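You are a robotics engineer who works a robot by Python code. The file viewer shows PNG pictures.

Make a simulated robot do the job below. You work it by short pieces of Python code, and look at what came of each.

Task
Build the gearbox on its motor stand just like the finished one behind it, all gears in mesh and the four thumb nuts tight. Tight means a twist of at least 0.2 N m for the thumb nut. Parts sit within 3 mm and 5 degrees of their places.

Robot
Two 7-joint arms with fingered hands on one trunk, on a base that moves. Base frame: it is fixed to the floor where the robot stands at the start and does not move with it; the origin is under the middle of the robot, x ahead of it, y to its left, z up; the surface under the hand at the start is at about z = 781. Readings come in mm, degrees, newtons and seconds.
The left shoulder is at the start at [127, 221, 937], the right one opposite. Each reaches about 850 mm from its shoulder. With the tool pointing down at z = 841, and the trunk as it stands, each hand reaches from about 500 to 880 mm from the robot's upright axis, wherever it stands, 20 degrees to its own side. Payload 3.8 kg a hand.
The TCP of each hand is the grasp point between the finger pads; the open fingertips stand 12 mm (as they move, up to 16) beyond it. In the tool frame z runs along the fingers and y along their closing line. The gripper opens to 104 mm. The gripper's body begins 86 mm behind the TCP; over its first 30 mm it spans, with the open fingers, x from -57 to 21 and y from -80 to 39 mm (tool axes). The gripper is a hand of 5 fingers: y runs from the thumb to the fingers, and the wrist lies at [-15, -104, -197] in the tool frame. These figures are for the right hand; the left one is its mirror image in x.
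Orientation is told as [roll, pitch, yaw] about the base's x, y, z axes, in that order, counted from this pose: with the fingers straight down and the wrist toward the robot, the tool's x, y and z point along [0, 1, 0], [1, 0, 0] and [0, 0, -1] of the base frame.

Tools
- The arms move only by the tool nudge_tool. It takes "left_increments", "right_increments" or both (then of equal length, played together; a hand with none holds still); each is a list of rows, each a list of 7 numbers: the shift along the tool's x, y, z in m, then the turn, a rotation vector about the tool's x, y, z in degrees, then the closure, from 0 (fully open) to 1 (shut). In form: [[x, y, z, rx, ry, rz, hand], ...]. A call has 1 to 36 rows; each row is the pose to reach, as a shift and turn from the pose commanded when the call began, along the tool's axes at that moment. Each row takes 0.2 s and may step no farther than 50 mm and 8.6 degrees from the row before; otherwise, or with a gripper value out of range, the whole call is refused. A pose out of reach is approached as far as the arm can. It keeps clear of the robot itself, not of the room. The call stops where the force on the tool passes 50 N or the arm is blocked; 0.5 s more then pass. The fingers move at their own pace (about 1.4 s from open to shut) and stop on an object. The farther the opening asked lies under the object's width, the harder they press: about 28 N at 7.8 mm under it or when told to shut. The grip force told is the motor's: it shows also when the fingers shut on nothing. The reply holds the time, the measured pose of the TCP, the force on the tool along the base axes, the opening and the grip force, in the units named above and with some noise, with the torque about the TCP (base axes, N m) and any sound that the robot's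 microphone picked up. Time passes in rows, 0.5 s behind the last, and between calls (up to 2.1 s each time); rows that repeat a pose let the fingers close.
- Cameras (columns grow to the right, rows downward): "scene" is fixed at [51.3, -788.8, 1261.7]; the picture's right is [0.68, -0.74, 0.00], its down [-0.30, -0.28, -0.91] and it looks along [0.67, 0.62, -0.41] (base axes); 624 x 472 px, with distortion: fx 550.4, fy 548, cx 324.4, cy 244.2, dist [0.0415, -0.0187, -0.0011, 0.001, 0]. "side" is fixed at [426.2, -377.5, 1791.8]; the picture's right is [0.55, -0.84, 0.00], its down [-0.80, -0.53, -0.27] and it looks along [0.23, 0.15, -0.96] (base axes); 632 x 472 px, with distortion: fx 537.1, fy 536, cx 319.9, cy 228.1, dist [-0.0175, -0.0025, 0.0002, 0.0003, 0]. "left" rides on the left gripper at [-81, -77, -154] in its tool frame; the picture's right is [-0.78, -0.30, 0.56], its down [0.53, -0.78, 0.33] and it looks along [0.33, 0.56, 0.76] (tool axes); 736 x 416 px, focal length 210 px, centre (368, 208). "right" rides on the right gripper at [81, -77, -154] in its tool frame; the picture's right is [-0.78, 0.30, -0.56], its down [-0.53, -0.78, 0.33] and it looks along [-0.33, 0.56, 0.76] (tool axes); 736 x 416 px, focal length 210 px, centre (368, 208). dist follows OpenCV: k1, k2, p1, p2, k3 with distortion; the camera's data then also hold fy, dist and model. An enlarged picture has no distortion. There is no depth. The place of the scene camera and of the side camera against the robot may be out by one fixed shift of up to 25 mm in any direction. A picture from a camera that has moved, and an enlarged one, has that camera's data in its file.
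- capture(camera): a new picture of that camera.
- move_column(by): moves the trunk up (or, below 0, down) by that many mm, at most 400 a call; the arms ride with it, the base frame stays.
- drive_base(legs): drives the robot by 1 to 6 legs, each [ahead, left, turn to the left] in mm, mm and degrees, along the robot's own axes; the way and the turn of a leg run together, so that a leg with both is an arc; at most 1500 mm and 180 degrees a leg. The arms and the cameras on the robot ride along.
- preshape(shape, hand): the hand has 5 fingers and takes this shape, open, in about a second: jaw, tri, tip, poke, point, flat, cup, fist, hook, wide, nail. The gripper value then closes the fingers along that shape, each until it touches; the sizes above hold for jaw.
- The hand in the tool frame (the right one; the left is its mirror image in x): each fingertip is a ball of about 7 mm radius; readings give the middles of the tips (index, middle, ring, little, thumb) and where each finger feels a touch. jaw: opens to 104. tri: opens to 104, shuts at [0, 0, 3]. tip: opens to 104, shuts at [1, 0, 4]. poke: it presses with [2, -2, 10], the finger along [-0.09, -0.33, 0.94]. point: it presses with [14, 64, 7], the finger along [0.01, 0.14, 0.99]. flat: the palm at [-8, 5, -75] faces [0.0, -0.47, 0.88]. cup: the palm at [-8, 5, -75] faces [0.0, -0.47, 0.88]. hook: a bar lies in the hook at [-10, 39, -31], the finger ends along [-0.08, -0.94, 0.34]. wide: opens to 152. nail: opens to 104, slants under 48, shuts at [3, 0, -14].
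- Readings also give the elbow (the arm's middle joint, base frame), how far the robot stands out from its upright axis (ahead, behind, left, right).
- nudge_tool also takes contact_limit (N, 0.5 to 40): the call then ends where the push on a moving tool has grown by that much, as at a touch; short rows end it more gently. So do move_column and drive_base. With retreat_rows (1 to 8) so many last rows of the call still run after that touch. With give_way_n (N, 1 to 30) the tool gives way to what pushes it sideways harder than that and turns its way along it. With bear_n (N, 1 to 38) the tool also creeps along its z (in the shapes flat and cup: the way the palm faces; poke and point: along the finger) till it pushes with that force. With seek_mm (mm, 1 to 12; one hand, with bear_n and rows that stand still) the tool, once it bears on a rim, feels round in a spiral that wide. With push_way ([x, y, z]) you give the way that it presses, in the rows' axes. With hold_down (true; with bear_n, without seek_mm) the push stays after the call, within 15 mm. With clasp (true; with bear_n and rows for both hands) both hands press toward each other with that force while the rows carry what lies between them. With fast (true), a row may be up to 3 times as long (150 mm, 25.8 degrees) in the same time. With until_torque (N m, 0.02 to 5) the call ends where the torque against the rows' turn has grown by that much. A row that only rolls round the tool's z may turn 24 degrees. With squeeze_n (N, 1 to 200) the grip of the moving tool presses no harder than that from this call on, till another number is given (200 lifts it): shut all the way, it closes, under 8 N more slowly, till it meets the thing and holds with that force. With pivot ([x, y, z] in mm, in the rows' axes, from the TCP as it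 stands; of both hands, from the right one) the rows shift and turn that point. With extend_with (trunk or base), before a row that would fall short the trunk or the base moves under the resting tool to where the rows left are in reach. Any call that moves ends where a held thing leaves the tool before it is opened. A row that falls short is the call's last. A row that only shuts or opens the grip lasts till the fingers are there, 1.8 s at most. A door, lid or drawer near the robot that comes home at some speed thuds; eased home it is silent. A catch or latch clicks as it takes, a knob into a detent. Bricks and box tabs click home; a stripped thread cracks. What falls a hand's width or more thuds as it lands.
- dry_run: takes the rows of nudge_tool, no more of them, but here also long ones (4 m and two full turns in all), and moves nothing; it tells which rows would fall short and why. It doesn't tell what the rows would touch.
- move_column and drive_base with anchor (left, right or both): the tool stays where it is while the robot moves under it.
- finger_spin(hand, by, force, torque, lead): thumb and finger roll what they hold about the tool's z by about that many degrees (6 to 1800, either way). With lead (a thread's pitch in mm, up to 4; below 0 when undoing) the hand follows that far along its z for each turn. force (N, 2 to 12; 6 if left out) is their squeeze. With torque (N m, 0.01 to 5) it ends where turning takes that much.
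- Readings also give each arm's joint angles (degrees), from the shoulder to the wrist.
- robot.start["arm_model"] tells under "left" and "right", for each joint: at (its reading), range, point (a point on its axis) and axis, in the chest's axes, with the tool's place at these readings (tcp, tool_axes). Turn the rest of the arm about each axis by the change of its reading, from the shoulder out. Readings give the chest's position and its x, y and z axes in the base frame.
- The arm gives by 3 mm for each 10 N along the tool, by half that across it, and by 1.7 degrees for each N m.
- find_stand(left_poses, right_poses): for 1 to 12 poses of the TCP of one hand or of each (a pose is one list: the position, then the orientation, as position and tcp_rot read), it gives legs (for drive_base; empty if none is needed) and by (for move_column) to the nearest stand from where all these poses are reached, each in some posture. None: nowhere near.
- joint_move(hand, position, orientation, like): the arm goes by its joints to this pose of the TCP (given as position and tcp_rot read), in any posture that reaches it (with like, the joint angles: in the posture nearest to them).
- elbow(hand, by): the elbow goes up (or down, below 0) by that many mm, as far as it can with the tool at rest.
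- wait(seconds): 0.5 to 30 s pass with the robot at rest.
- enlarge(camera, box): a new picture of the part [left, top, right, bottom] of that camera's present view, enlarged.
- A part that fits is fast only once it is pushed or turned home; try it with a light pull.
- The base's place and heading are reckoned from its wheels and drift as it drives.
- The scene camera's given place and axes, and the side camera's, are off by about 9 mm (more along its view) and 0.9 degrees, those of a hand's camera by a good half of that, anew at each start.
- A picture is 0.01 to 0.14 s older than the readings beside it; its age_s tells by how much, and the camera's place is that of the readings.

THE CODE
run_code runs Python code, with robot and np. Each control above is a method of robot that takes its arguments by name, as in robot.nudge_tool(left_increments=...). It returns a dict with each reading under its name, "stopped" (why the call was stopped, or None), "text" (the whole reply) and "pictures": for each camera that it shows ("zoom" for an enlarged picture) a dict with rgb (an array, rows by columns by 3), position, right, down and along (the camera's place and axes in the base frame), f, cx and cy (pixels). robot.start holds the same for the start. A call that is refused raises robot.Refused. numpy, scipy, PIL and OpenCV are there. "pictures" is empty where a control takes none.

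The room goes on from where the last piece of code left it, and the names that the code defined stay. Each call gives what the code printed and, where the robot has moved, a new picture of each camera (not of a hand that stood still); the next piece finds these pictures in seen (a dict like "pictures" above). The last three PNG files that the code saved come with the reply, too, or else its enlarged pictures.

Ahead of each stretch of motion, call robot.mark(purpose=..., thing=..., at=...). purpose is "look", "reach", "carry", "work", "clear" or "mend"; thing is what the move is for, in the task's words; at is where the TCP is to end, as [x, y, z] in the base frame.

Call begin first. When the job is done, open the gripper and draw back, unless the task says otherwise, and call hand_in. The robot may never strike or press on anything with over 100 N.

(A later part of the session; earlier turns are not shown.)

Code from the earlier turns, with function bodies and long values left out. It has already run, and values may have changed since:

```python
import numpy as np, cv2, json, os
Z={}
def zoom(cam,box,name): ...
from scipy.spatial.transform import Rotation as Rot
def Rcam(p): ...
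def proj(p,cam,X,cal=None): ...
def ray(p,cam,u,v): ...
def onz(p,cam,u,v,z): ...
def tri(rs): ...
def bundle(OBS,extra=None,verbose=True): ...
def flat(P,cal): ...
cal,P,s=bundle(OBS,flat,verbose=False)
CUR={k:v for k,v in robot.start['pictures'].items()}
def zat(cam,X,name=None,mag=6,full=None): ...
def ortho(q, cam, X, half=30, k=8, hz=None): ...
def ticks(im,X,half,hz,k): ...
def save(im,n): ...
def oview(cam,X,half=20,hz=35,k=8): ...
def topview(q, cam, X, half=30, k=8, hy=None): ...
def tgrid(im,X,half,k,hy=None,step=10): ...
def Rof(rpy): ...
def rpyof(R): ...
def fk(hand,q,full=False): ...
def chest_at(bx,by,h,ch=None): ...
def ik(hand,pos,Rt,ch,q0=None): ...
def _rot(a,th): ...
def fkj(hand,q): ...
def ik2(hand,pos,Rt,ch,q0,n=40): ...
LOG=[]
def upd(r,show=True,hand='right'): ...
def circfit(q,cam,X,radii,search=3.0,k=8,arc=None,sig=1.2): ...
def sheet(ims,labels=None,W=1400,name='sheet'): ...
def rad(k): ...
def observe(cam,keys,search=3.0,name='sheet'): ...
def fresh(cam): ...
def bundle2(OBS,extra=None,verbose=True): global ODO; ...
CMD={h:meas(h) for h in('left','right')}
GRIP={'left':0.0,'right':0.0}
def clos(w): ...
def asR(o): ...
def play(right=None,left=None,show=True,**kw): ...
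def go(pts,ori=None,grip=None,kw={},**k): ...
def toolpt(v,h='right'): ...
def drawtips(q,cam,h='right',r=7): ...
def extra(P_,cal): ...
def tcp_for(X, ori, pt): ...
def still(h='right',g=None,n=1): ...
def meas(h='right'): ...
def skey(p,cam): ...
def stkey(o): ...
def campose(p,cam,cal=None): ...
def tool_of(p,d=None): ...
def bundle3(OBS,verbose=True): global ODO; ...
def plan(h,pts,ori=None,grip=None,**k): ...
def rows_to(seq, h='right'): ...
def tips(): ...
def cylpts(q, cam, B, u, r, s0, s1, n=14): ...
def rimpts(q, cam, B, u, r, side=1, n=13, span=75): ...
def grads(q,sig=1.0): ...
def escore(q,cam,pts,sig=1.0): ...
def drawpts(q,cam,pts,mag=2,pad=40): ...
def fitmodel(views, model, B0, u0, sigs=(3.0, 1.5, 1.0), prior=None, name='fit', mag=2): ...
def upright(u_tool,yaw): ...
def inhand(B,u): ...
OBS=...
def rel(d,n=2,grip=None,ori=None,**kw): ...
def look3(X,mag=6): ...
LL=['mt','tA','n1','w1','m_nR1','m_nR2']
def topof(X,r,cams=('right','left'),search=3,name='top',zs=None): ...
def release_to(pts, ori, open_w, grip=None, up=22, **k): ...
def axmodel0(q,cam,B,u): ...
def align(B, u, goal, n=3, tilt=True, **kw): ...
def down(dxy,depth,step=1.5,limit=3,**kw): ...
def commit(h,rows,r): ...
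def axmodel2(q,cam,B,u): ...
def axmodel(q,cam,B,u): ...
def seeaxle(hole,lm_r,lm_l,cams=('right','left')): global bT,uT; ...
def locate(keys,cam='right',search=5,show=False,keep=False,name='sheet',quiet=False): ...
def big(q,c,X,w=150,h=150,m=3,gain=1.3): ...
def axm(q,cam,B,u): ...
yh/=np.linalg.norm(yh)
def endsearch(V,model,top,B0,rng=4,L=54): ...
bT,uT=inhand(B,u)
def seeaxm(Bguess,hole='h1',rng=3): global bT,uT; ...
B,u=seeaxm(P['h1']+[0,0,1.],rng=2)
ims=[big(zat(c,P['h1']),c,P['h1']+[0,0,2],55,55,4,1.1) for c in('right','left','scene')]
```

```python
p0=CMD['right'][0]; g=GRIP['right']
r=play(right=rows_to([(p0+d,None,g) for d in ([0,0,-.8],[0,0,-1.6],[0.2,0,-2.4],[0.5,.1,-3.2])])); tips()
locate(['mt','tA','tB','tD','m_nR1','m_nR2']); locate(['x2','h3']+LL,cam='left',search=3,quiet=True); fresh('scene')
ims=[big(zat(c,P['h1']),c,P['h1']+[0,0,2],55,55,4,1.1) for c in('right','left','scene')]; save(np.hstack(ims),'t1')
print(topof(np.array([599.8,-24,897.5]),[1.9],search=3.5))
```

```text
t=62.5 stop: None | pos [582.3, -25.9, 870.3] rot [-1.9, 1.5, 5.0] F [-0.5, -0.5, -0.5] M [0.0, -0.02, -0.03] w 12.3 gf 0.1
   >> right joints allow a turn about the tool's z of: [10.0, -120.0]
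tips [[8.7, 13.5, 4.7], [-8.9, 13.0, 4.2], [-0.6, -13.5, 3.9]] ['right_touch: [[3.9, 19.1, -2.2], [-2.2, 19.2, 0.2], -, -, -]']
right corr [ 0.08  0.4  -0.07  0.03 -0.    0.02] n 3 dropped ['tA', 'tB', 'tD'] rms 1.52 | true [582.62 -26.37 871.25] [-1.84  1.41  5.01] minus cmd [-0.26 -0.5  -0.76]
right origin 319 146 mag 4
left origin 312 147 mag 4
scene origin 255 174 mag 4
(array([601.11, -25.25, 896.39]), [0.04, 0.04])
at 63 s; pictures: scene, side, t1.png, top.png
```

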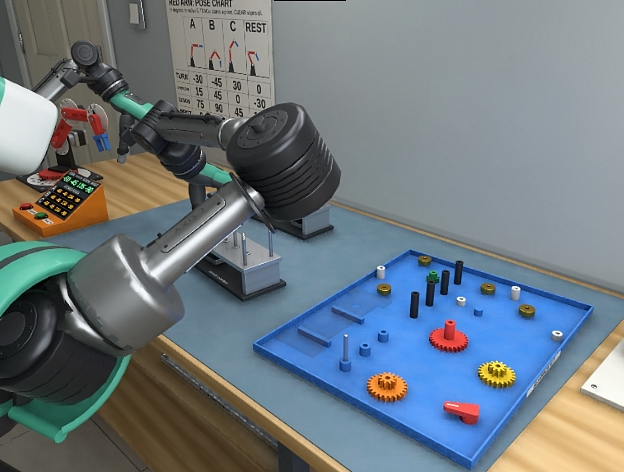

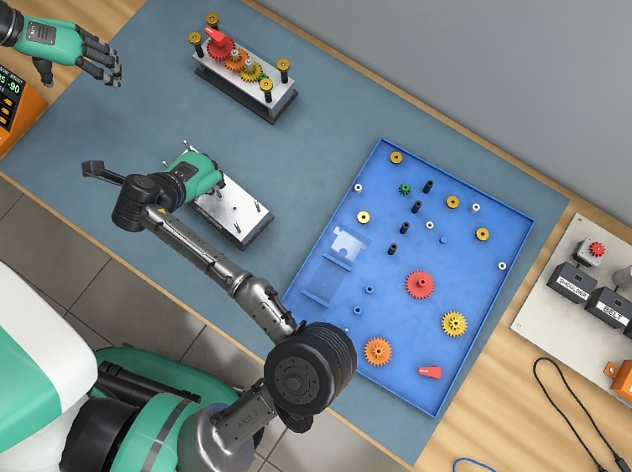

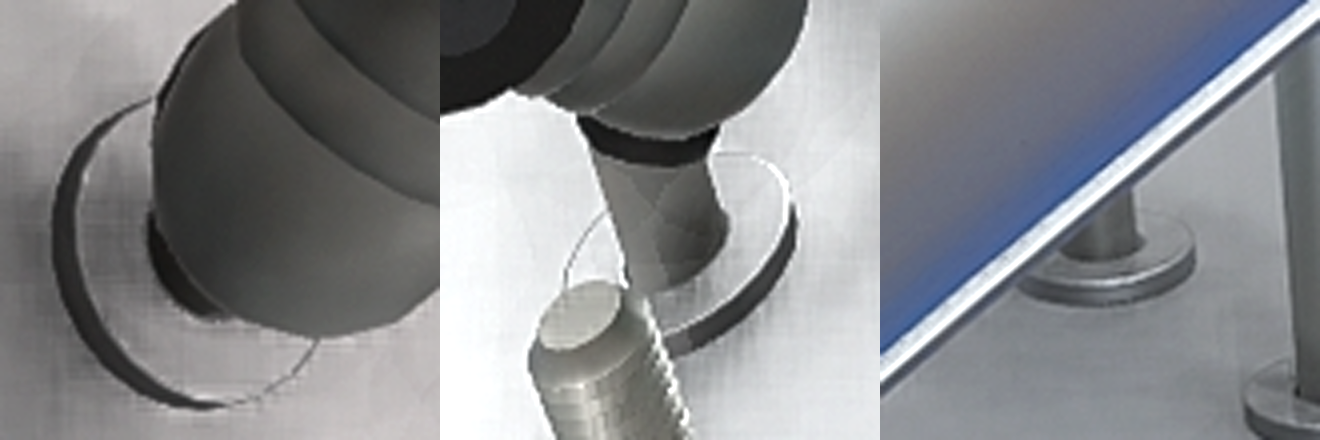

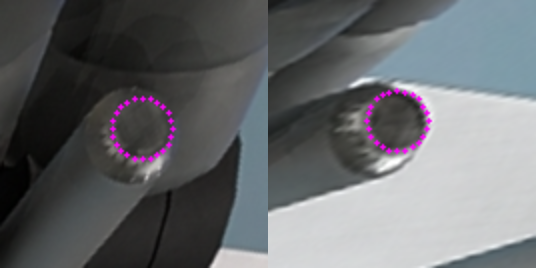

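```python
def zat(cam,X,name=None,mag=6,full=None):
    p=full or CUR[cam]; u,v=proj(p,cam,np.array(X,float)); H,W=p['rgb'].shape[:2]
    w,h=W/mag/2,H/mag/2
    u=min(max(u,w),W-w); v=min(max(v,h),H-h)
    q=dict(robot.enlarge(camera=cam,box=[int(round(u-w)),int(round(v-h)),int(round(u+w)),int(round(v+h))])['pictures']['zoom']); q['cam']=cam
    if np.linalg.norm(np.array(q['position'])-p['position'])<4:
        for k in('position','right','down','along'): q[k]=p[k]
    else: print('stale view of',cam)
    if name: Z[name]=q
    return q
p0=CMD['right'][0]; g=GRIP['right']
r=play(right=rows_to([(p0+d,None,g) for d in ([.3,.5,-1.5],[.4,.7,-3],[.4,.7,-4.5],[.4,.7,-6],[.4,.7,-7.5],[.4,.7,-8.5])]),contact_limit=4); tips()
locate(['mt','tA','tB','tD','m_nR1','m_nR2']); locate(['x2','h3']+LL,cam='left',search=3,quiet=True)
X,e=topof(np.array([*P['h1'][:2],890.7]),[1.9],search=3); print(X,e)
if X[2]<891.8:
    p0=CMD['right'][0]
    r=play(right=rows_to([(p0+yh*a,None,clos(w)) for a,w in ((2,12),(5,12),(8,16),(10,20),(12,24))])); tips()
    look3(P['h1']+[0,0,25])
```

```text
t=64.4 stop: None | pos [582.6, -25.4, 862.3] rot [-1.9, 1.4, 5.0] F [-0.2, -0.1, 1.1] M [0.01, -0.06, 0.02] w 12.9 gf 0.0
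   >> right joints allow a turn about the tool's z of: [10.0, -120.0]
tips [[8.7, 13.5, 4.7], [-8.4, 12.7, 4.2], [-0.6, -13.5, 3.9]] ['right_touch: [[2.9, 19.5, -2.5], [-2.8, 19.2, -0.7], -, -, -]']
right corr [-0.4  -0.25 -0.47  0.01  0.04 -0.04] n 6 dropped [] rms 0.32 | true [583.2  -25.68 862.3 ] [-1.78  1.37  4.99] minus cmd [-0.09 -0.51 -1.21]
[601.06 -24.08 890.9 ] [0.04, 0.04]
t=65.8 stop: None | pos [595.1, -24.2, 862.6] rot [-1.9, 1.6, 5.0] F [0.7, -0.4, 0.4] M [0.01, -0.01, 0.02] w 25.1 gf 0.1
   >> right joints allow a turn about the tool's z of: [10.0, -120.0]
tips [[8.6, 19.8, 3.6], [-8.7, 20.7, 3.9], [0.1, -19.7, 3.0]] []
at 66 s; pictures: scene, right, side, top.png, look.png
```

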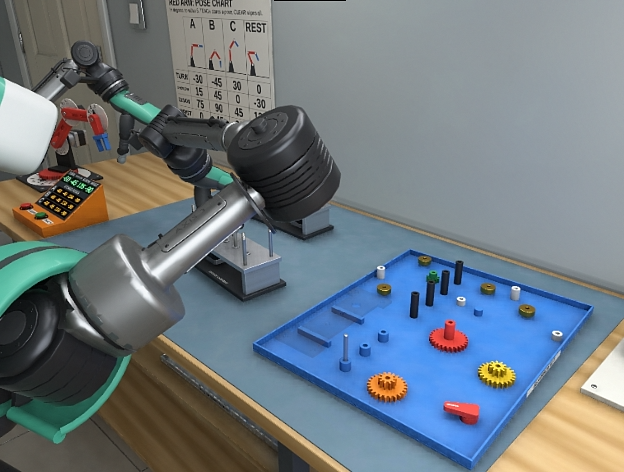

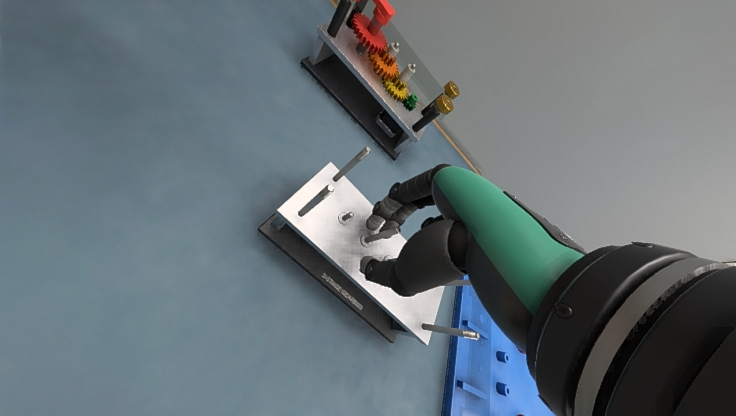

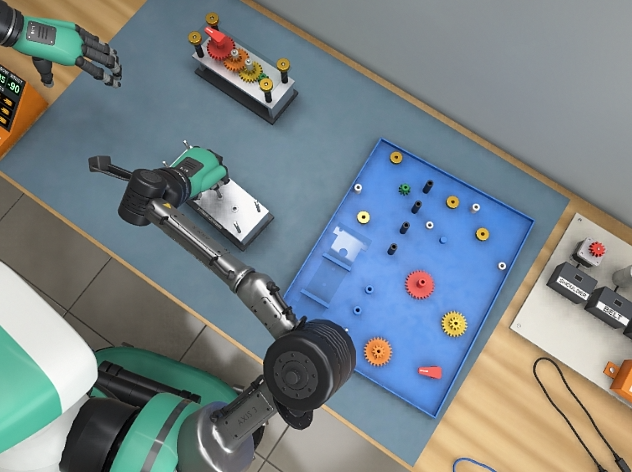

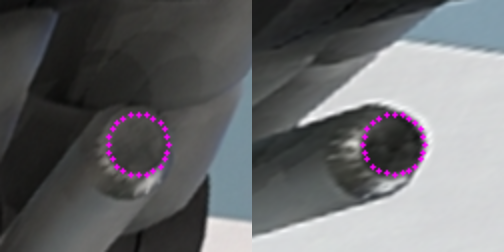

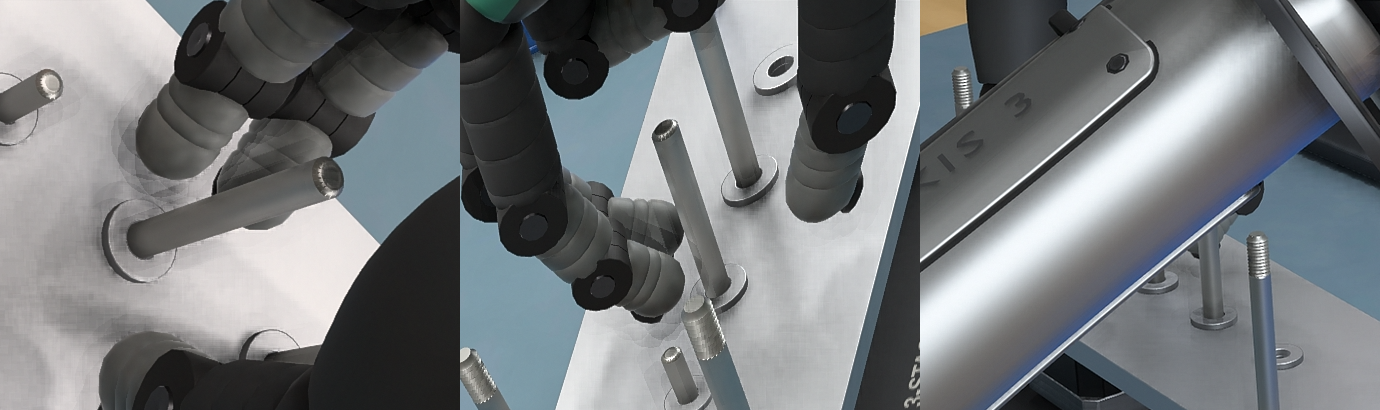

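```python
BIAS=np.array([-0.1,-0.5,-1.0])
p0=CMD['right'][0]
tgt=tcp_for([*P['h1'][:2],890.7+2.5+6],5,[8.6,19.8,3.6])-BIAS
robot.mark(purpose='work',thing='axle',at=(tgt-[0,0,4]).tolist())
r=go([[p0[0]+2,p0[1],908],[tgt[0],tgt[1],908],tgt],5,blend=8,v=18,acc=8); tips()
locate(['mt','tA','tB','tD','m_nR1','m_nR2']); locate(['x2','h3']+LL,cam='left',search=3,quiet=True)
pt,Rt=meas(); print('axis in tool',Rt.T@(np.array([*P['h1'][:2],890.7])-pt))
look3(P['h1']+[0,0,42])
```

```text
t=67.6 stop: None | pos [582.2, -33.7, 902.2] rot [-0.1, 0.0, 5.2] F [1.0, 0.0, -0.8] M [-0.04, -0.01, -0.01] w 24.4 gf 0.1
   >> right joints allow a turn about the tool's z of: [10.0, -130.0]
tips [[8.6, 18.6, 3.6], [-9.3, 18.2, 3.7], [0.1, -19.7, 3.0]] []
right corr [-0.81 -0.24 -0.02 -0.01 -0.13 -0.08] n 6 dropped [] rms 0.39 | true [583.43 -33.75 903.41] [0.02 0.03 5.  ] minus cmd [-0.01 -0.53 -0.39]
axis in tool [ 8.64 19.72 12.7 ]
at 68 s; pictures: scene, right, side, look.png
```

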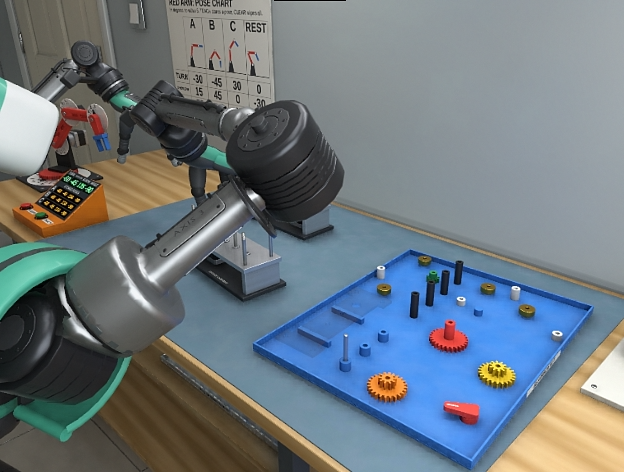

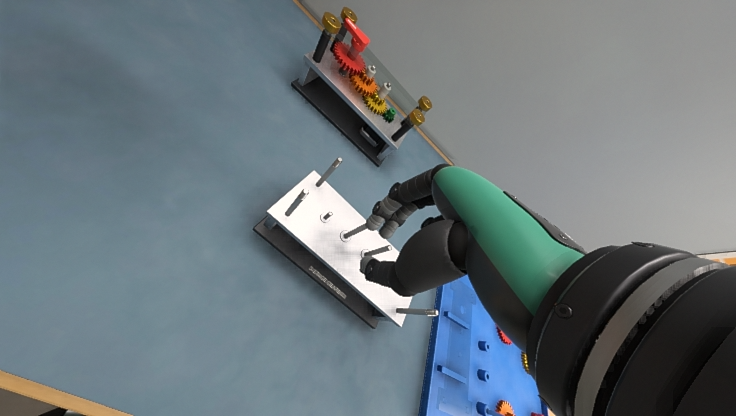

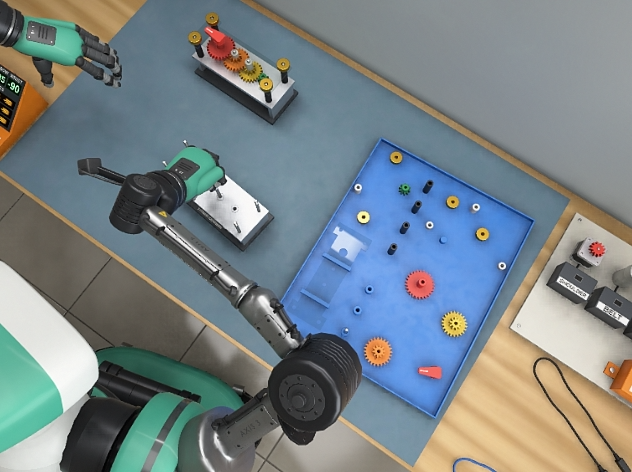

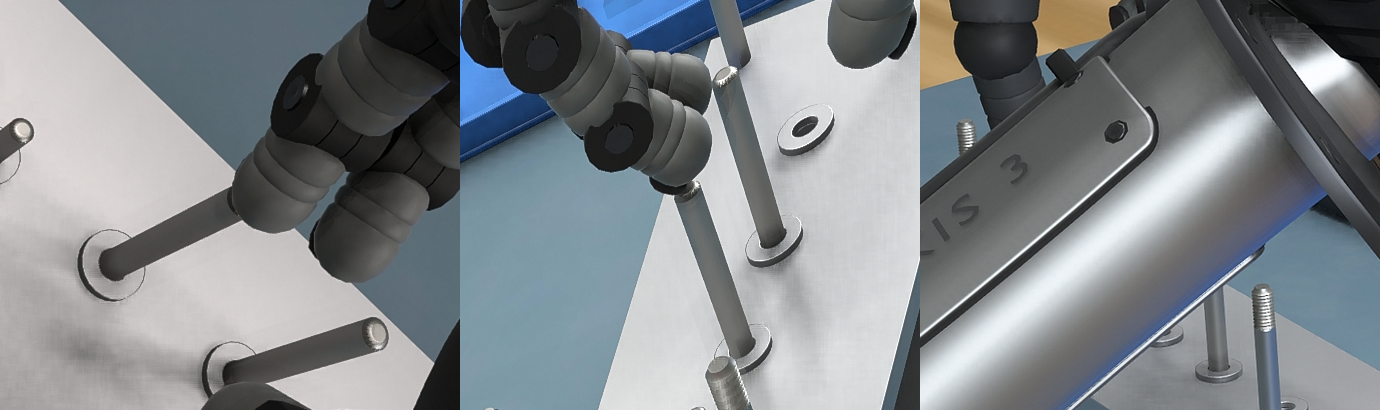

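```python
r=down([0,0],7.2,step=0.8,limit=7); tips()
locate(['mt','tA','tB','tD','m_nR1','m_nR2']); locate(['x2','h3']+LL,cam='left',search=3,quiet=True)
look3(P['h1']+[0,0,32])
```

```text
t=69.8 stop: stopped in row 9 (right hand): the force on the tool changed by as much as was asked; the commanded pose now lies on the row's line, as far along as the tool got | pos [582.4, -32.5, 901.5] rot [0.0, -0.5, 5.0] F [-1.0, -1.3, 3.5] M [0.02, -0.08, -0.01] w 22.8 gf 0.0
   >> right joints allow a turn about the tool's z of: [10.0, -130.0] | heard: snap | stopped in row 9 (right hand): the force on the tool changed by as much as was asked; the commanded pose now lies on the row's line, as far along as the tool got
tips [[9.2, 18.8, 5.3], [-9.3, 18.2, 3.7], [0.1, -19.7, 3.0]] ['right_touch: [[7.2, 19.9, 11.4], -, -, -, -]']
right corr [ 0.4   0.56 -0.5   0.03  0.01  0.04] n 6 dropped [] rms 0.33 | true [583.06 -33.57 901.11] [ 0.25 -0.42  4.97] minus cmd [-0.38 -0.36  2.11]
at 70 s; pictures: scene, side, look.png
```

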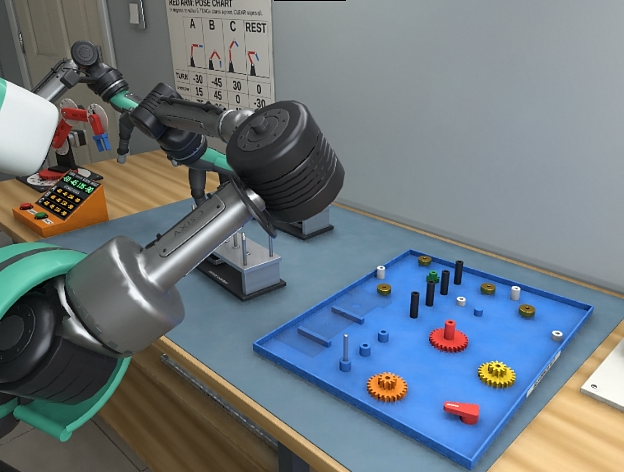

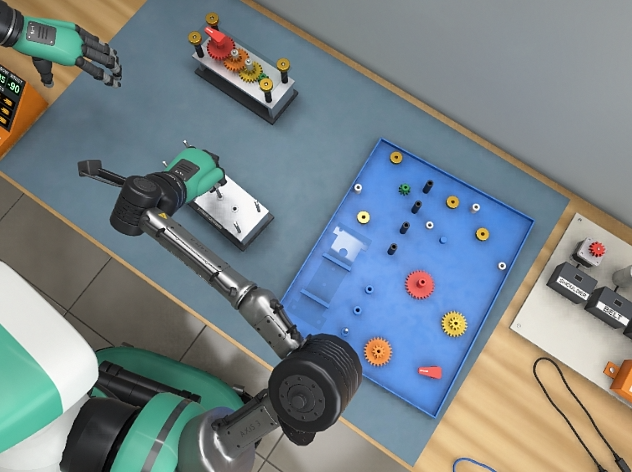

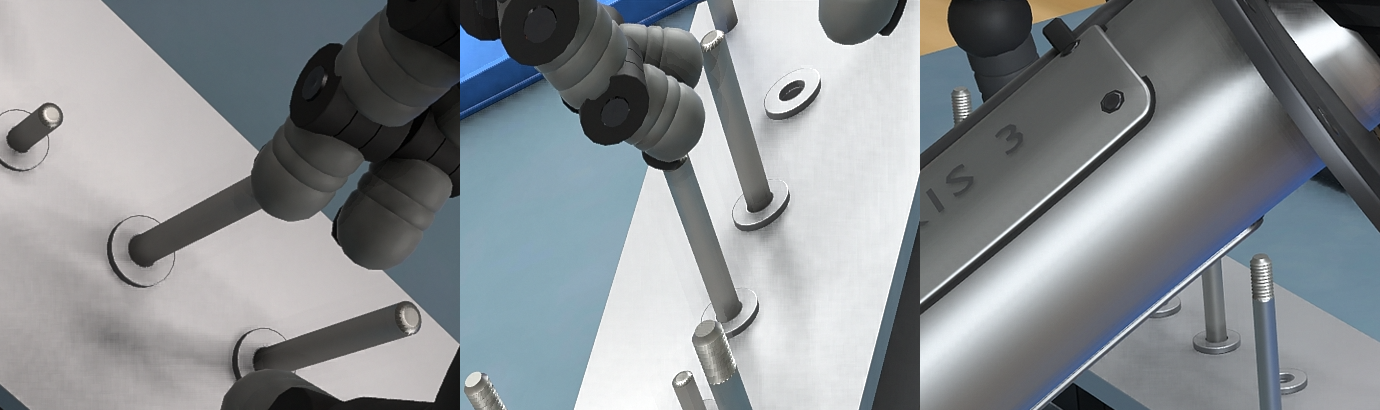

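```python
def commit(h,rows,r):
    p0,Rc=CMD[h]; e=rows[-1]
    if not r['stopped']: CMD[h]=(p0+Rc@np.array(e[:3])*1000,Rc@Rot.from_rotvec(np.radians(e[3:6])).as_matrix()); GRIP[h]=e[6]; return
    import re
    m=re.search(r'row (\d+)',r['stopped']); i=min(int(m.group(1))-1,len(rows)-1) if m else len(rows)-1
    pm=(np.array(r[h+'_position'])+meas(h)[0])/2; A=np.vstack([np.zeros(7),rows]); best=None
    for j in range(0,i+1):
        a,b=p0+Rc@A[j,:3]*1000,p0+Rc@A[j+1,:3]*1000; t=np.clip((pm-a)@(b-a)/max((b-a)@(b-a),1e-9),0,1); d=np.linalg.norm(a+t*(b-a)-pm)
        if best is None or d<=best[0]: best=(d,a+t*(b-a),A[j,3:6]+t*(A[j+1,3:6]-A[j,3:6]))
    CMD[h]=(best[1],Rc@Rot.from_rotvec(np.radians(best[2])).as_matrix()); GRIP[h]=rows[i][6]
CMD['right']=(np.array([*CMD['right'][0][:2],901.0]),CMD['right'][1])
BIAS=np.array([-0.8,-0.6,0.0]); PAX=np.array([-3.8,1.2,3.5])
tgt=tcp_for([*P['a3'][:2],828.0],25,PAX)-BIAS; p0=CMD['right'][0]
rows=plan('right',[[p0[0],p0[1],950],[tgt[0]+15,-250,945],[tgt[0],tgt[1],900],tgt],25,blend=40,v=44,acc=11,ospan=(0.1,0.8)); d=robot.dry_run(right_increments=rows)['text']; print(d[:300])
if d.startswith('every'):
    robot.mark(purpose='reach',thing='axle',at=tgt.tolist())
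    r=play(right=rows); tips()
    locate(['n1','n2','w1','g','yel','ora','a3'],show=True)
    pt,Rt=meas(); print('axle in tool',Rt.T@(P['a3']-pt))
    locate(['x2','h3']+LL,cam='left',search=3,quiet=True); fresh('side')
    X,e=topof(np.array([*P['h1'][:2],890.3]),[1.9],cams=('left','side'),search=1.5); print('x1',X,e); P['x1']=X
    X,e=topof(np.array([*P['h2'][:2],890.3]),[1.9],cams=('left','side'),search=1.5); print('x2',X,e)
```

```text
every row is in reach
right fingertips at the last pose, as now bent (base frame): [[532.0, -361.0, 826.0], [540.0, -378.0, 827.0], [523.0, -403.0, 887.0], [527.0, -414.0, 893.0], [501.0, -386.0, 828.0]]
t=73.2 stop: None | pos [518.9, -377.7, 831.3] rot [-0.2, 0.0, 24.9] F [0.9, -0.6, -0.5] M [-0.01, 0.0, -0.01] w 23.4 gf 0.1
   >> right joints allow a turn about the tool's z of: [30.0, -180.0]
tips [[8.7, 19.0, 4.2], [-9.3, 18.2, 3.7], [0.1, -19.7, 3.0]] []
right corr [-0.41  0.42 -0.24  0.05  0.   -0.06] n 5 dropped ['yel', 'ora'] rms 0.38 | true [ 518.36 -378.41  830.68] [-0.13 -0.02 24.86] minus cmd [-1.37 -0.79 -0.82]
axle in tool [-3.89  1.81 -9.86]
x1 [602.38 -23.61 890.02] [0.16, 0.16]
x2 [597.88 -57.32 890.23] [0.01, 0.01]
at 74 s; pictures: scene, right, side, sheet.png, top.png
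```

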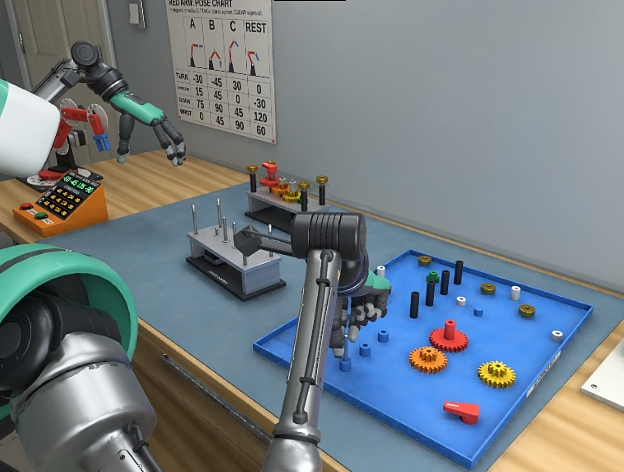

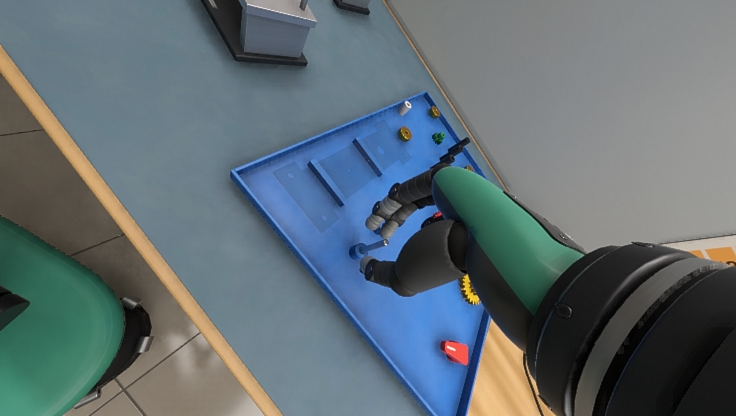

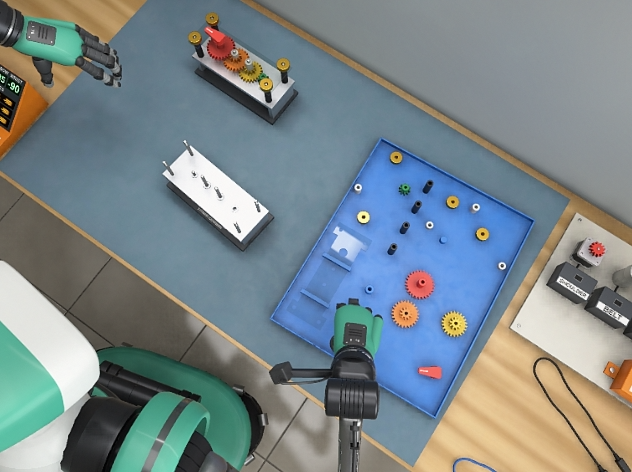

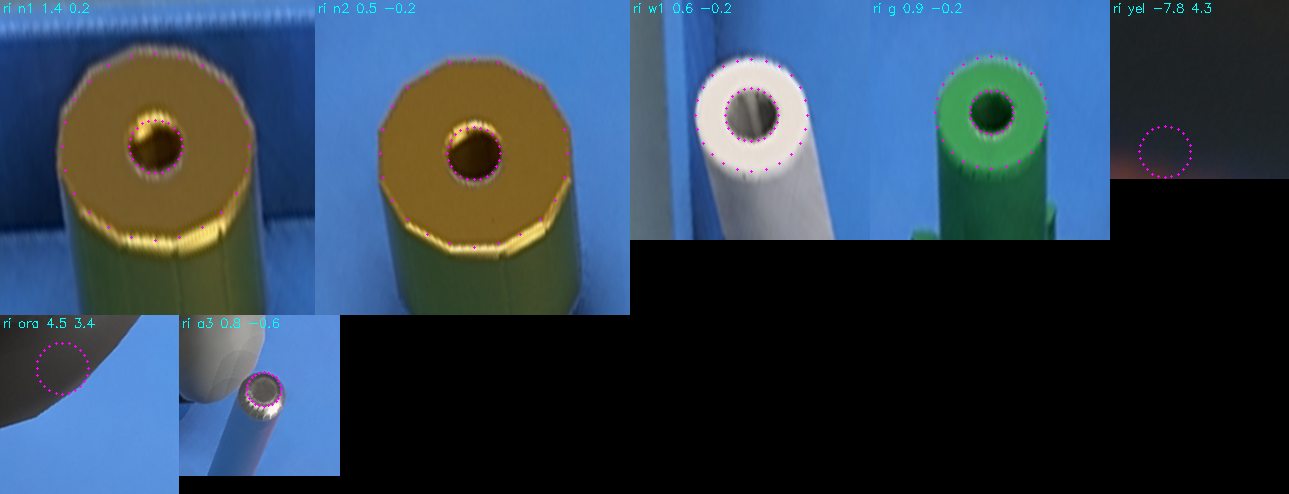

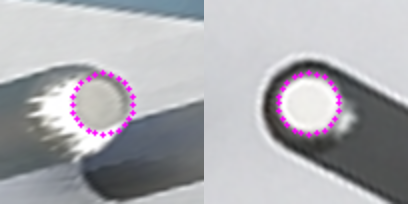

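```python
print(LOG[-1])
fresh('side'); fresh('scene')
g0=onz(CUR['side'],'side',406,313.5,804.5); print(g0)
X,e=topof(g0,[3.2],cams=('side','scene'),search=5); print('orange',X,e,'was',P['ora']); P['ora']=X
o3,i3,l3=observe('side',['n1','n2','n3','n4','w1','w2','w3','w4','g','red','yel','ora','p1','p2','p3','p4'],2)
print(l3)
zoom('side',[270,140,540,420],'tray_now')
```

```text
clock: 73.2
left_position: [618.9, 239.4, 939.6]
left_tcp_rot: [-0.1, -0.3, -54.7]
left_force: [0.3, 0.2, 0.4]
left_moment: [0.02, 0.0, 0.0]
left_gripper_width: 103.6
left_gripper_force: 0.0
left_shape: jaw
left_fingertips: [[-6.1, 58.1, 2.8], [10.5, 58.8, 4.0], [28.9, 60.0, -1.1], [43.1, 56.5, -19.5], [0.5, -58.6, 2.5]]
left_joint angles: [112.5, 34.9, -46.0, 68.7, 93.9, -98.3, -32.7]
left_elbow: [305.6, 360.4, 945.3]
right_position: [518.9, -377.7, 831.3]
right_tcp_rot: [-0.2, 0.0, 24.9]
right_force: [0.9, -0.6, -0.5]
right_moment: [-0.01, 0.0, -0.01]
right_gripper_width: 23.4
right_gripper_force: 0.1
right_shape: tri
right_fingertips: [[8.7, 19.0, 4.2], [-9.3, 18.2, 3.7], [-24.9, -6.7, -55.6], [-36.4, -8.1, -62.7], [0.1, -19.7, 3.0]]
right_joint angles: [-15.6, 58.6, 74.7, 135.2, 88.5, -90.2, 5.7]
right_elbow: [192.3, -548.0, 828.3]
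right joints allow a turn about the tool's z of: [30.0, -180.0]
trunk travel left (down, up): [-48.0, 408.0]
robot x, y, heading: [28.1, -92.1, 13.8]
stands out: [725.0, 343.0, 448.0, 549.0]
chest position: [116.6, -68.2, 949.2]
chest axes: [[0.8801, 0.2187, -0.4213], [-0.2411, 0.9705, 0.0001], [0.4089, 0.1015, 0.9069]]
[ 608.84 -455.91  804.5 ]
orange [ 609.67 -455.85  804.96] [0.01, 0.01] was [ 524.79 -449.35  804.95]
['si n1 0.0 -0.0', 'si n2 -0.1 0.0', 'si n3 -0.1 -0.0', 'si n4 -0.1 -0.1', 'si w1 -0.0 -0.1', 'si w2 0.0 -0.0', 'si w3 -0.0 -0.1', 'si w4 0.0 -0.0', 'si g 0.2 -0.0', 'si red -0.1 0.0', 'si yel -0.0 0.1', 'si ora 0.0 0.0', 'si p1 0.0 -0.0', 'si p2 -0.0 0.0', 'si p3 0.0 0.1', 'si p4 -0.0 0.0']
tray_now 1.68 times; it has an f, cx and cy of its own 900.4 172.5 148.5
at 74 s; pictures: top.png, tray_now.png
```

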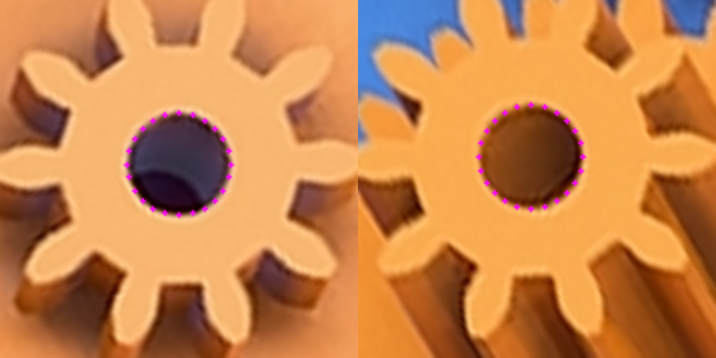

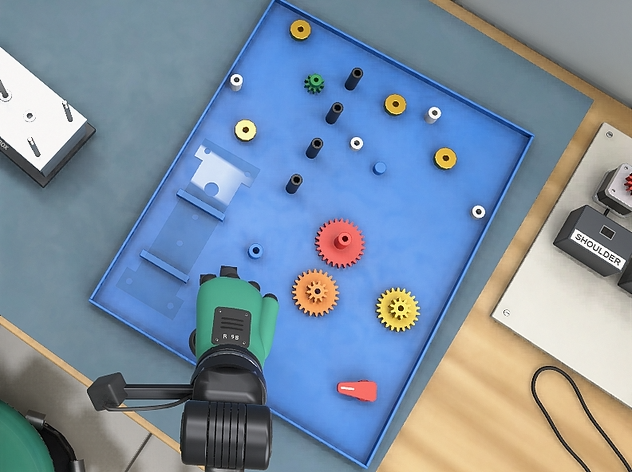

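```python
OBS=[o for o in OBS if o[2]!='ora']
r=play(right=still(g=clos(2.0)),squeeze_n=8); tips()
touch=[l for l in LOG[-1].split('\n') if 'right_touch' in l]
if touch and touch[0].count('[')>=3:
    robot.mark(purpose='carry',thing='axle',at=(CMD['right'][0]+[0,0,30]).tolist())
    r=go([CMD['right'][0]+[0,0,30]],v=12,acc=6); tips()
o=locate(['n1','n2','w1','g','yel','ora']); fresh('scene')
q=zat('right',toolpt([0,0,20]),'right_ax'); save(q['rgb'],'t1')
q=zat('scene',toolpt([0,0,20]),'scene_ax'); save(q['rgb'],'t2')
```

```text
t=75.2 stop: None | pos [519.1, -377.5, 831.7] rot [-0.2, 0.0, 24.9] F [1.0, -0.6, 0.1] M [0.02, -0.04, 0.0] w 0.1 gf 7.3
   >> right joints allow a turn about the tool's z of: [30.0, -180.0]
tips [[8.5, 2.0, 3.6], [-9.2, 5.8, 4.2], [1.5, -8.3, 2.1]] ['right_mean force: [0.07, 0.05, 0.04]', 'right_touch: [-, [-5.4, 3.4, 3.9], -, -, [1.0, -1.4, 1.7]]']
t=76.7 stop: None | pos [519.5, -376.7, 860.3] rot [-0.3, 0.0, 24.9] F [-0.4, -0.2, 0.0] M [-0.01, -0.03, -0.02] w 0.1 gf 8.0
   >> right joints allow a turn about the tool's z of: [60.0, -110.0]
tips [[7.4, 1.2, 4.0], [-9.2, 5.8, 4.2], [0.3, -8.3, 1.9]] ['right_touch: [-, [-5.1, 3.2, 4.0], -, -, [0.3, -2.6, 3.3]]']
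right corr [-0.89 -0.04 -0.88  0.05  0.13 -0.06] n 5 dropped ['ora'] rms 0.22 | true [ 519.07 -378.15  860.41] [-0.14  0.07 24.88] minus cmd [-0.66 -0.52 -1.09]
at 77 s; pictures: scene, right, side, t1.png, t2.png
```

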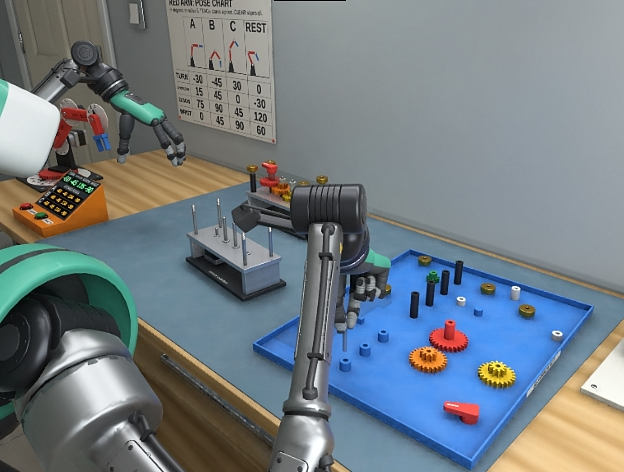

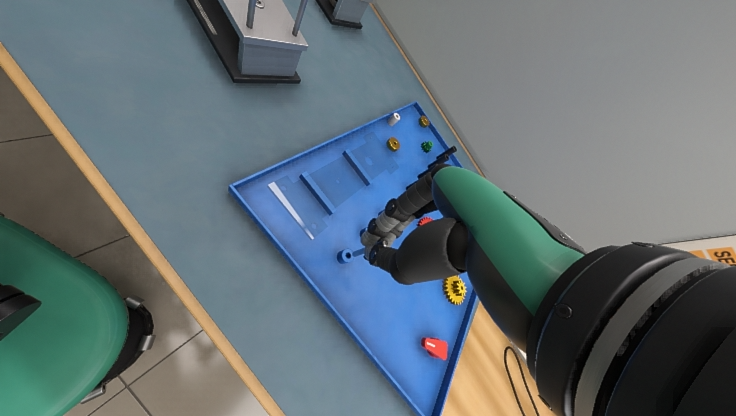

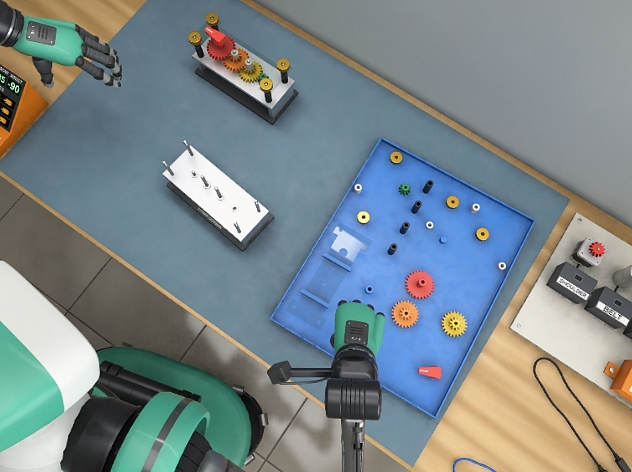

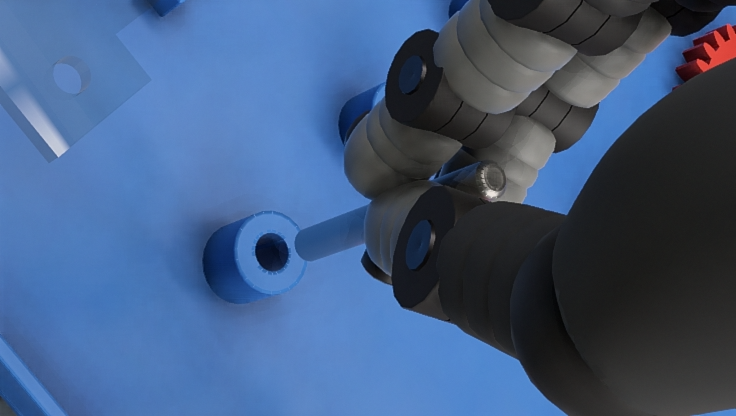

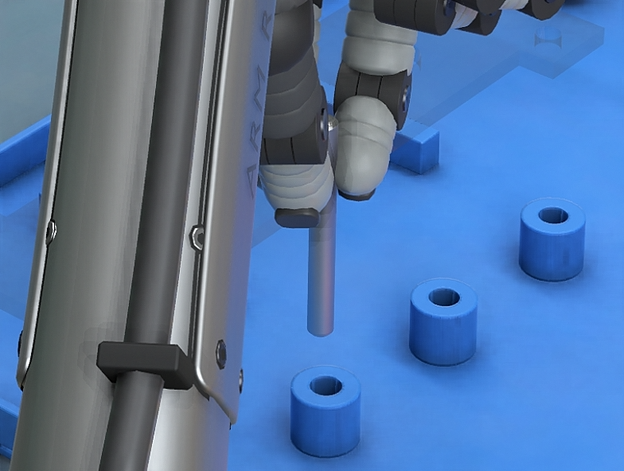

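```python
Bt,e1=tri([ray(Z['right_ax'],'right',492,179),ray(Z['scene_ax'],'scene',330,122)])
Bb,e2=tri([ray(Z['right_ax'],'right',305,245),ray(Z['scene_ax'],'scene',320,331)])
B,u=fitmodel([(Z['right_ax'],'right'),(Z['scene_ax'],'scene')],axmodel0,Bb,(Bt-Bb)/np.linalg.norm(Bt-Bb),name='fit0')
bT,uT=inhand(B,u); print(bT,uT,np.degrees(np.arccos(u[2])))
BIAS=np.array([-0.3,-0.4,0.0])
Rg=upright(uT,5); tgt=tcp_for(P['h3']+[0,0,4.5],Rg,bT)-BIAS
p0=CMD['right'][0]
rows=plan('right',[[p0[0]+8,p0[1]+5,980],[tgt[0],tgt[1]-3,980],tgt],Rg,blend=45,v=38,acc=10)
robot.mark(purpose='carry',thing='axle',at=tgt.tolist())
r=play(right=rows); tips()
def axmodel(q,cam,B,u):
    L={'right':18,'left':22,'scene':7}[cam]
    p=cylpts(q,cam,B,u,3,1.5,L,12)+rimpts(q,cam,B+u*.6,u,2.8,1,9)
    if cam=='right': p+=rimpts(q,cam,B+u*53.8,u,2.9,-1,7)
    return p
LR=['x1','x2','mt','tA','tB','tD','m_nR1','m_nR2']
B,u=seeaxle('h3',LR,LL)
```

```text
[-2.65 -0.99 44.02] [-0.01  0.03 -1.  ] 1.6904472448462282
t=80.2 stop: None | pos [593.7, -91.5, 892.3] rot [-0.5, -1.5, 5.2] F [0.8, -0.5, -0.1] M [-0.01, 0.01, 0.0] w 0.1 gf 8.4
   >> right joints allow a turn about the tool's z of: [50.0, -150.0]
tips [[8.3, 0.8, 2.8], [-9.2, 5.8, 4.2], [-0.4, -6.9, 2.5]] ['right_touch: [-, [-4.3, 2.4, 3.3], -, -, [-1.2, -2.0, 3.3]]']
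right corr [ 0.16  1.26  0.18  0.08  0.01 -0.01] n 7 dropped ['x1'] rms 0.38 | true [593.32 -91.11 892.71] [-0.42 -1.53  5.04] minus cmd [ 0.08 -1.42 -0.62]
left corr [-0.16 -0.48 -0.5   0.01 -0.04 -0.03] n 6 dropped [] rms 0.37
bottom [593.27 -93.79 849.04] u [-0.25  1.07 99.99] minus hole [-0.17 -0.85  4.23] in tool [-2.34 -1.46 43.66] [ 0.    0.03 -1.  ]
at 80 s; pictures: scene, right, side, fit0.png, fit.png
```

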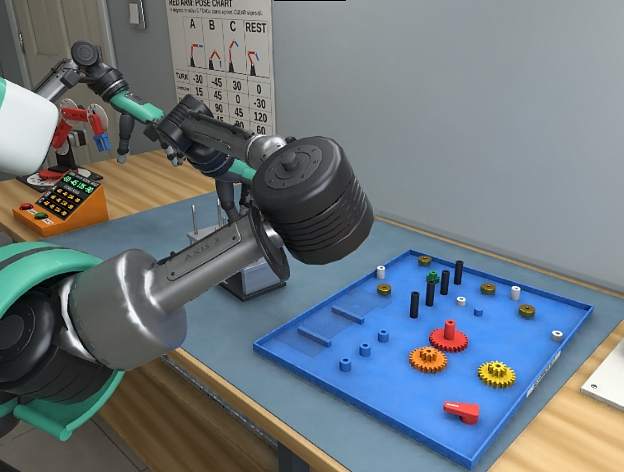

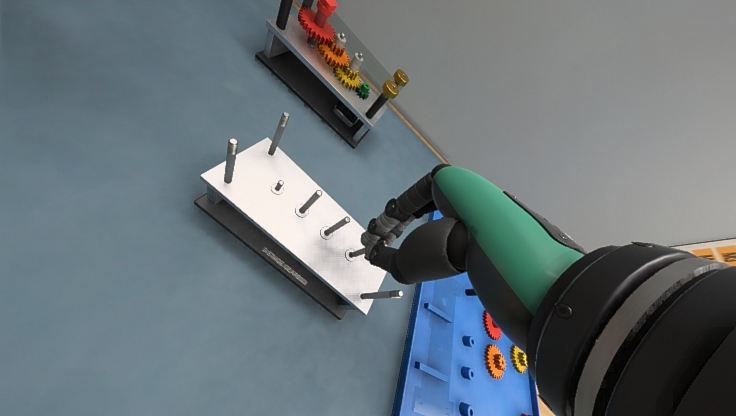

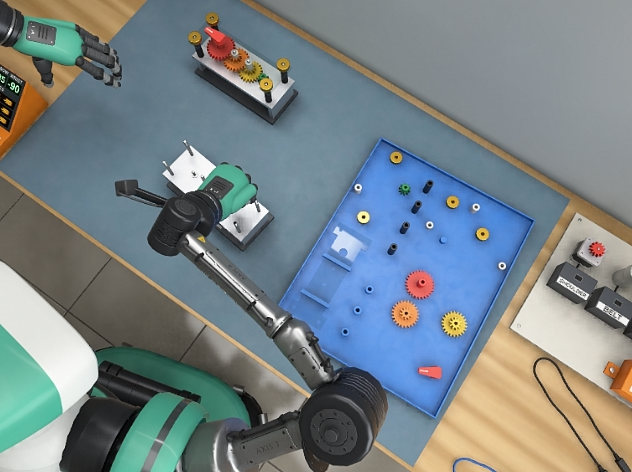

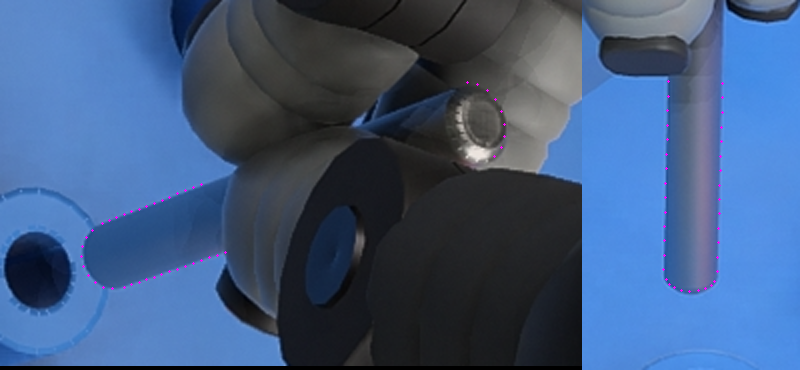

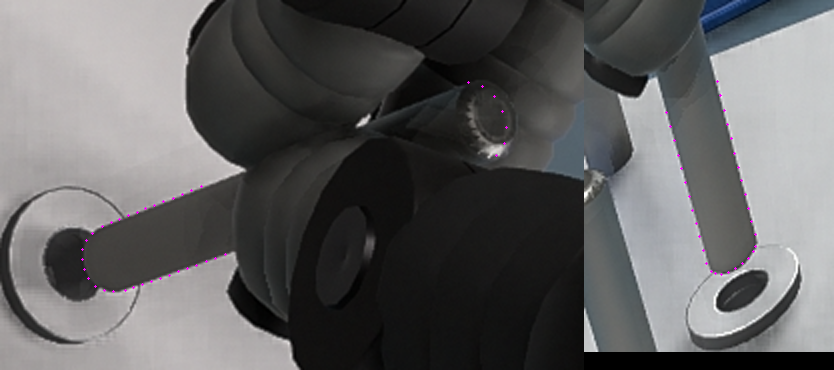

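```python
r=align(B,u,P['h3']+[0,0,1.2],n=2,tilt=False); tips()
def axmodel(q,cam,B,u):
    L={'right':18,'left':22,'scene':7}[cam]
    p=cylpts(q,cam,B,u,3,1.5,L,12)+rimpts(q,cam,B+u*.6,u,2.8,1,9)
    if cam=='right': p+=rimpts(q,cam,B+u*54.2,u,2.9,-1,7)
    return p
B,u=seeaxle('h3',LR,LL)
```

```text
t=80.8 stop: None | pos [593.5, -89.7, 889.2] rot [-0.5, -1.5, 5.2] F [0.0, 0.0, -0.3] M [-0.04, -0.05, -0.02] w 0.1 gf 8.2
   >> right joints allow a turn about the tool's z of: [50.0, -150.0]
tips [[8.3, 0.8, 2.8], [-9.2, 5.8, 4.2], [-0.4, -6.9, 2.5]] ['right_touch: [-, [-5.4, 3.7, 2.8], -, -, [-0.5, -2.3, 3.3]]']
right corr [ 0.35  0.07  0.19  0.01 -0.01 -0.09] n 8 dropped [] rms 0.78 | true [593.28 -90.01 889.36] [-0.36 -1.56  5.04] minus cmd [-0.13 -1.17 -0.93]
left corr [-0.3  -0.63 -0.43  0.01 -0.05 -0.04] n 6 dropped [] rms 0.40
bottom [593.09 -92.57 844.32] u [ 1.16 -0.19 99.99] minus hole [-0.35  0.37 -0.48] in tool [-2.25 -1.64 45.02] [-0.01  0.04 -1.  ]
at 81 s; pictures: scene, right, side, fit.png
```

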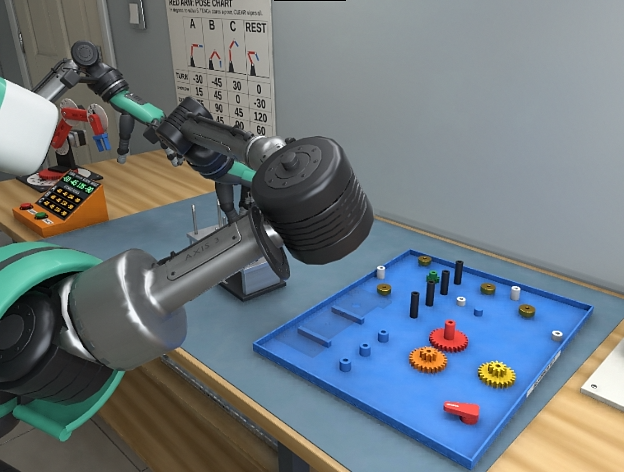

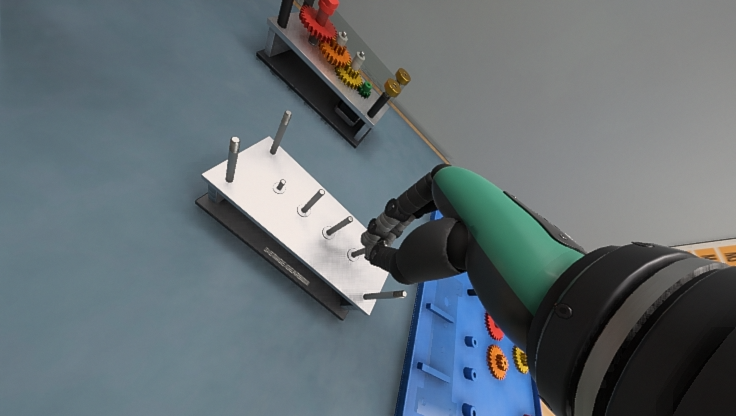

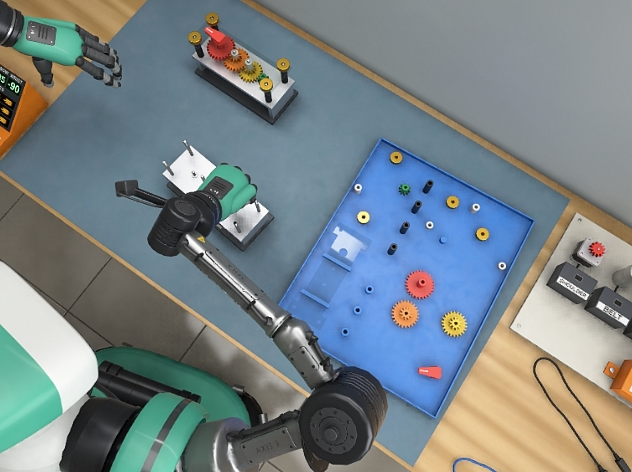

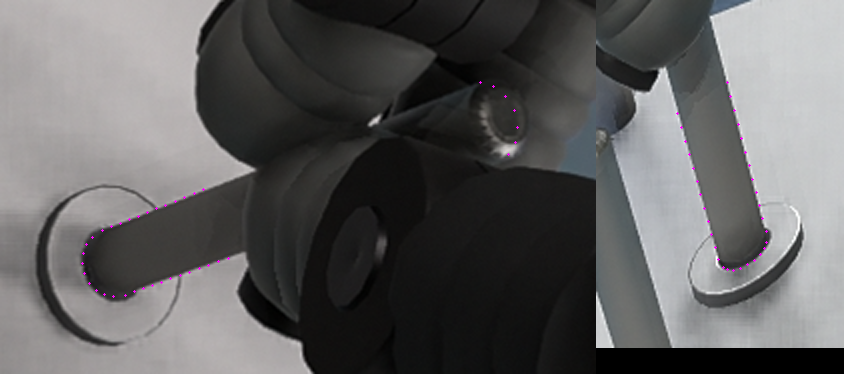

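```python
robot.mark(purpose='work',thing='axle',at=(CMD['right'][0]-[0,0,11]).tolist())
r=down([0.1,-0.1],14,step=1.2,limit=4); tips()
look3(P['h3']+[0,0,22])
```

```text
t=83.9 stop: stopped in row 12 (right hand): the force on the tool changed by as much as was asked; the commanded pose now lies on the row's line, as far along as the tool got | pos [593.0, -90.0, 878.1] rot [-0.5, -1.5, 5.2] F [-0.3, 0.0, 2.0] M [-0.01, 0.0, 0.02] w 0.1 gf 8.1
   >> right joints allow a turn about the tool's z of: [50.0, -150.0] | heard: snap | stopped in row 12 (right hand): the force on the tool changed by as much as was asked; the commanded pose now lies on the row's line, as far along as the tool got
tips [[8.3, 0.8, 2.8], [-9.2, 5.8, 4.2], [-0.1, -7.8, 4.0]] ['right_touch: [-, [-5.6, 2.6, 4.5], -, -, [-2.4, -1.9, 3.0]]']
at 84 s; pictures: scene, right, side, look.png
```

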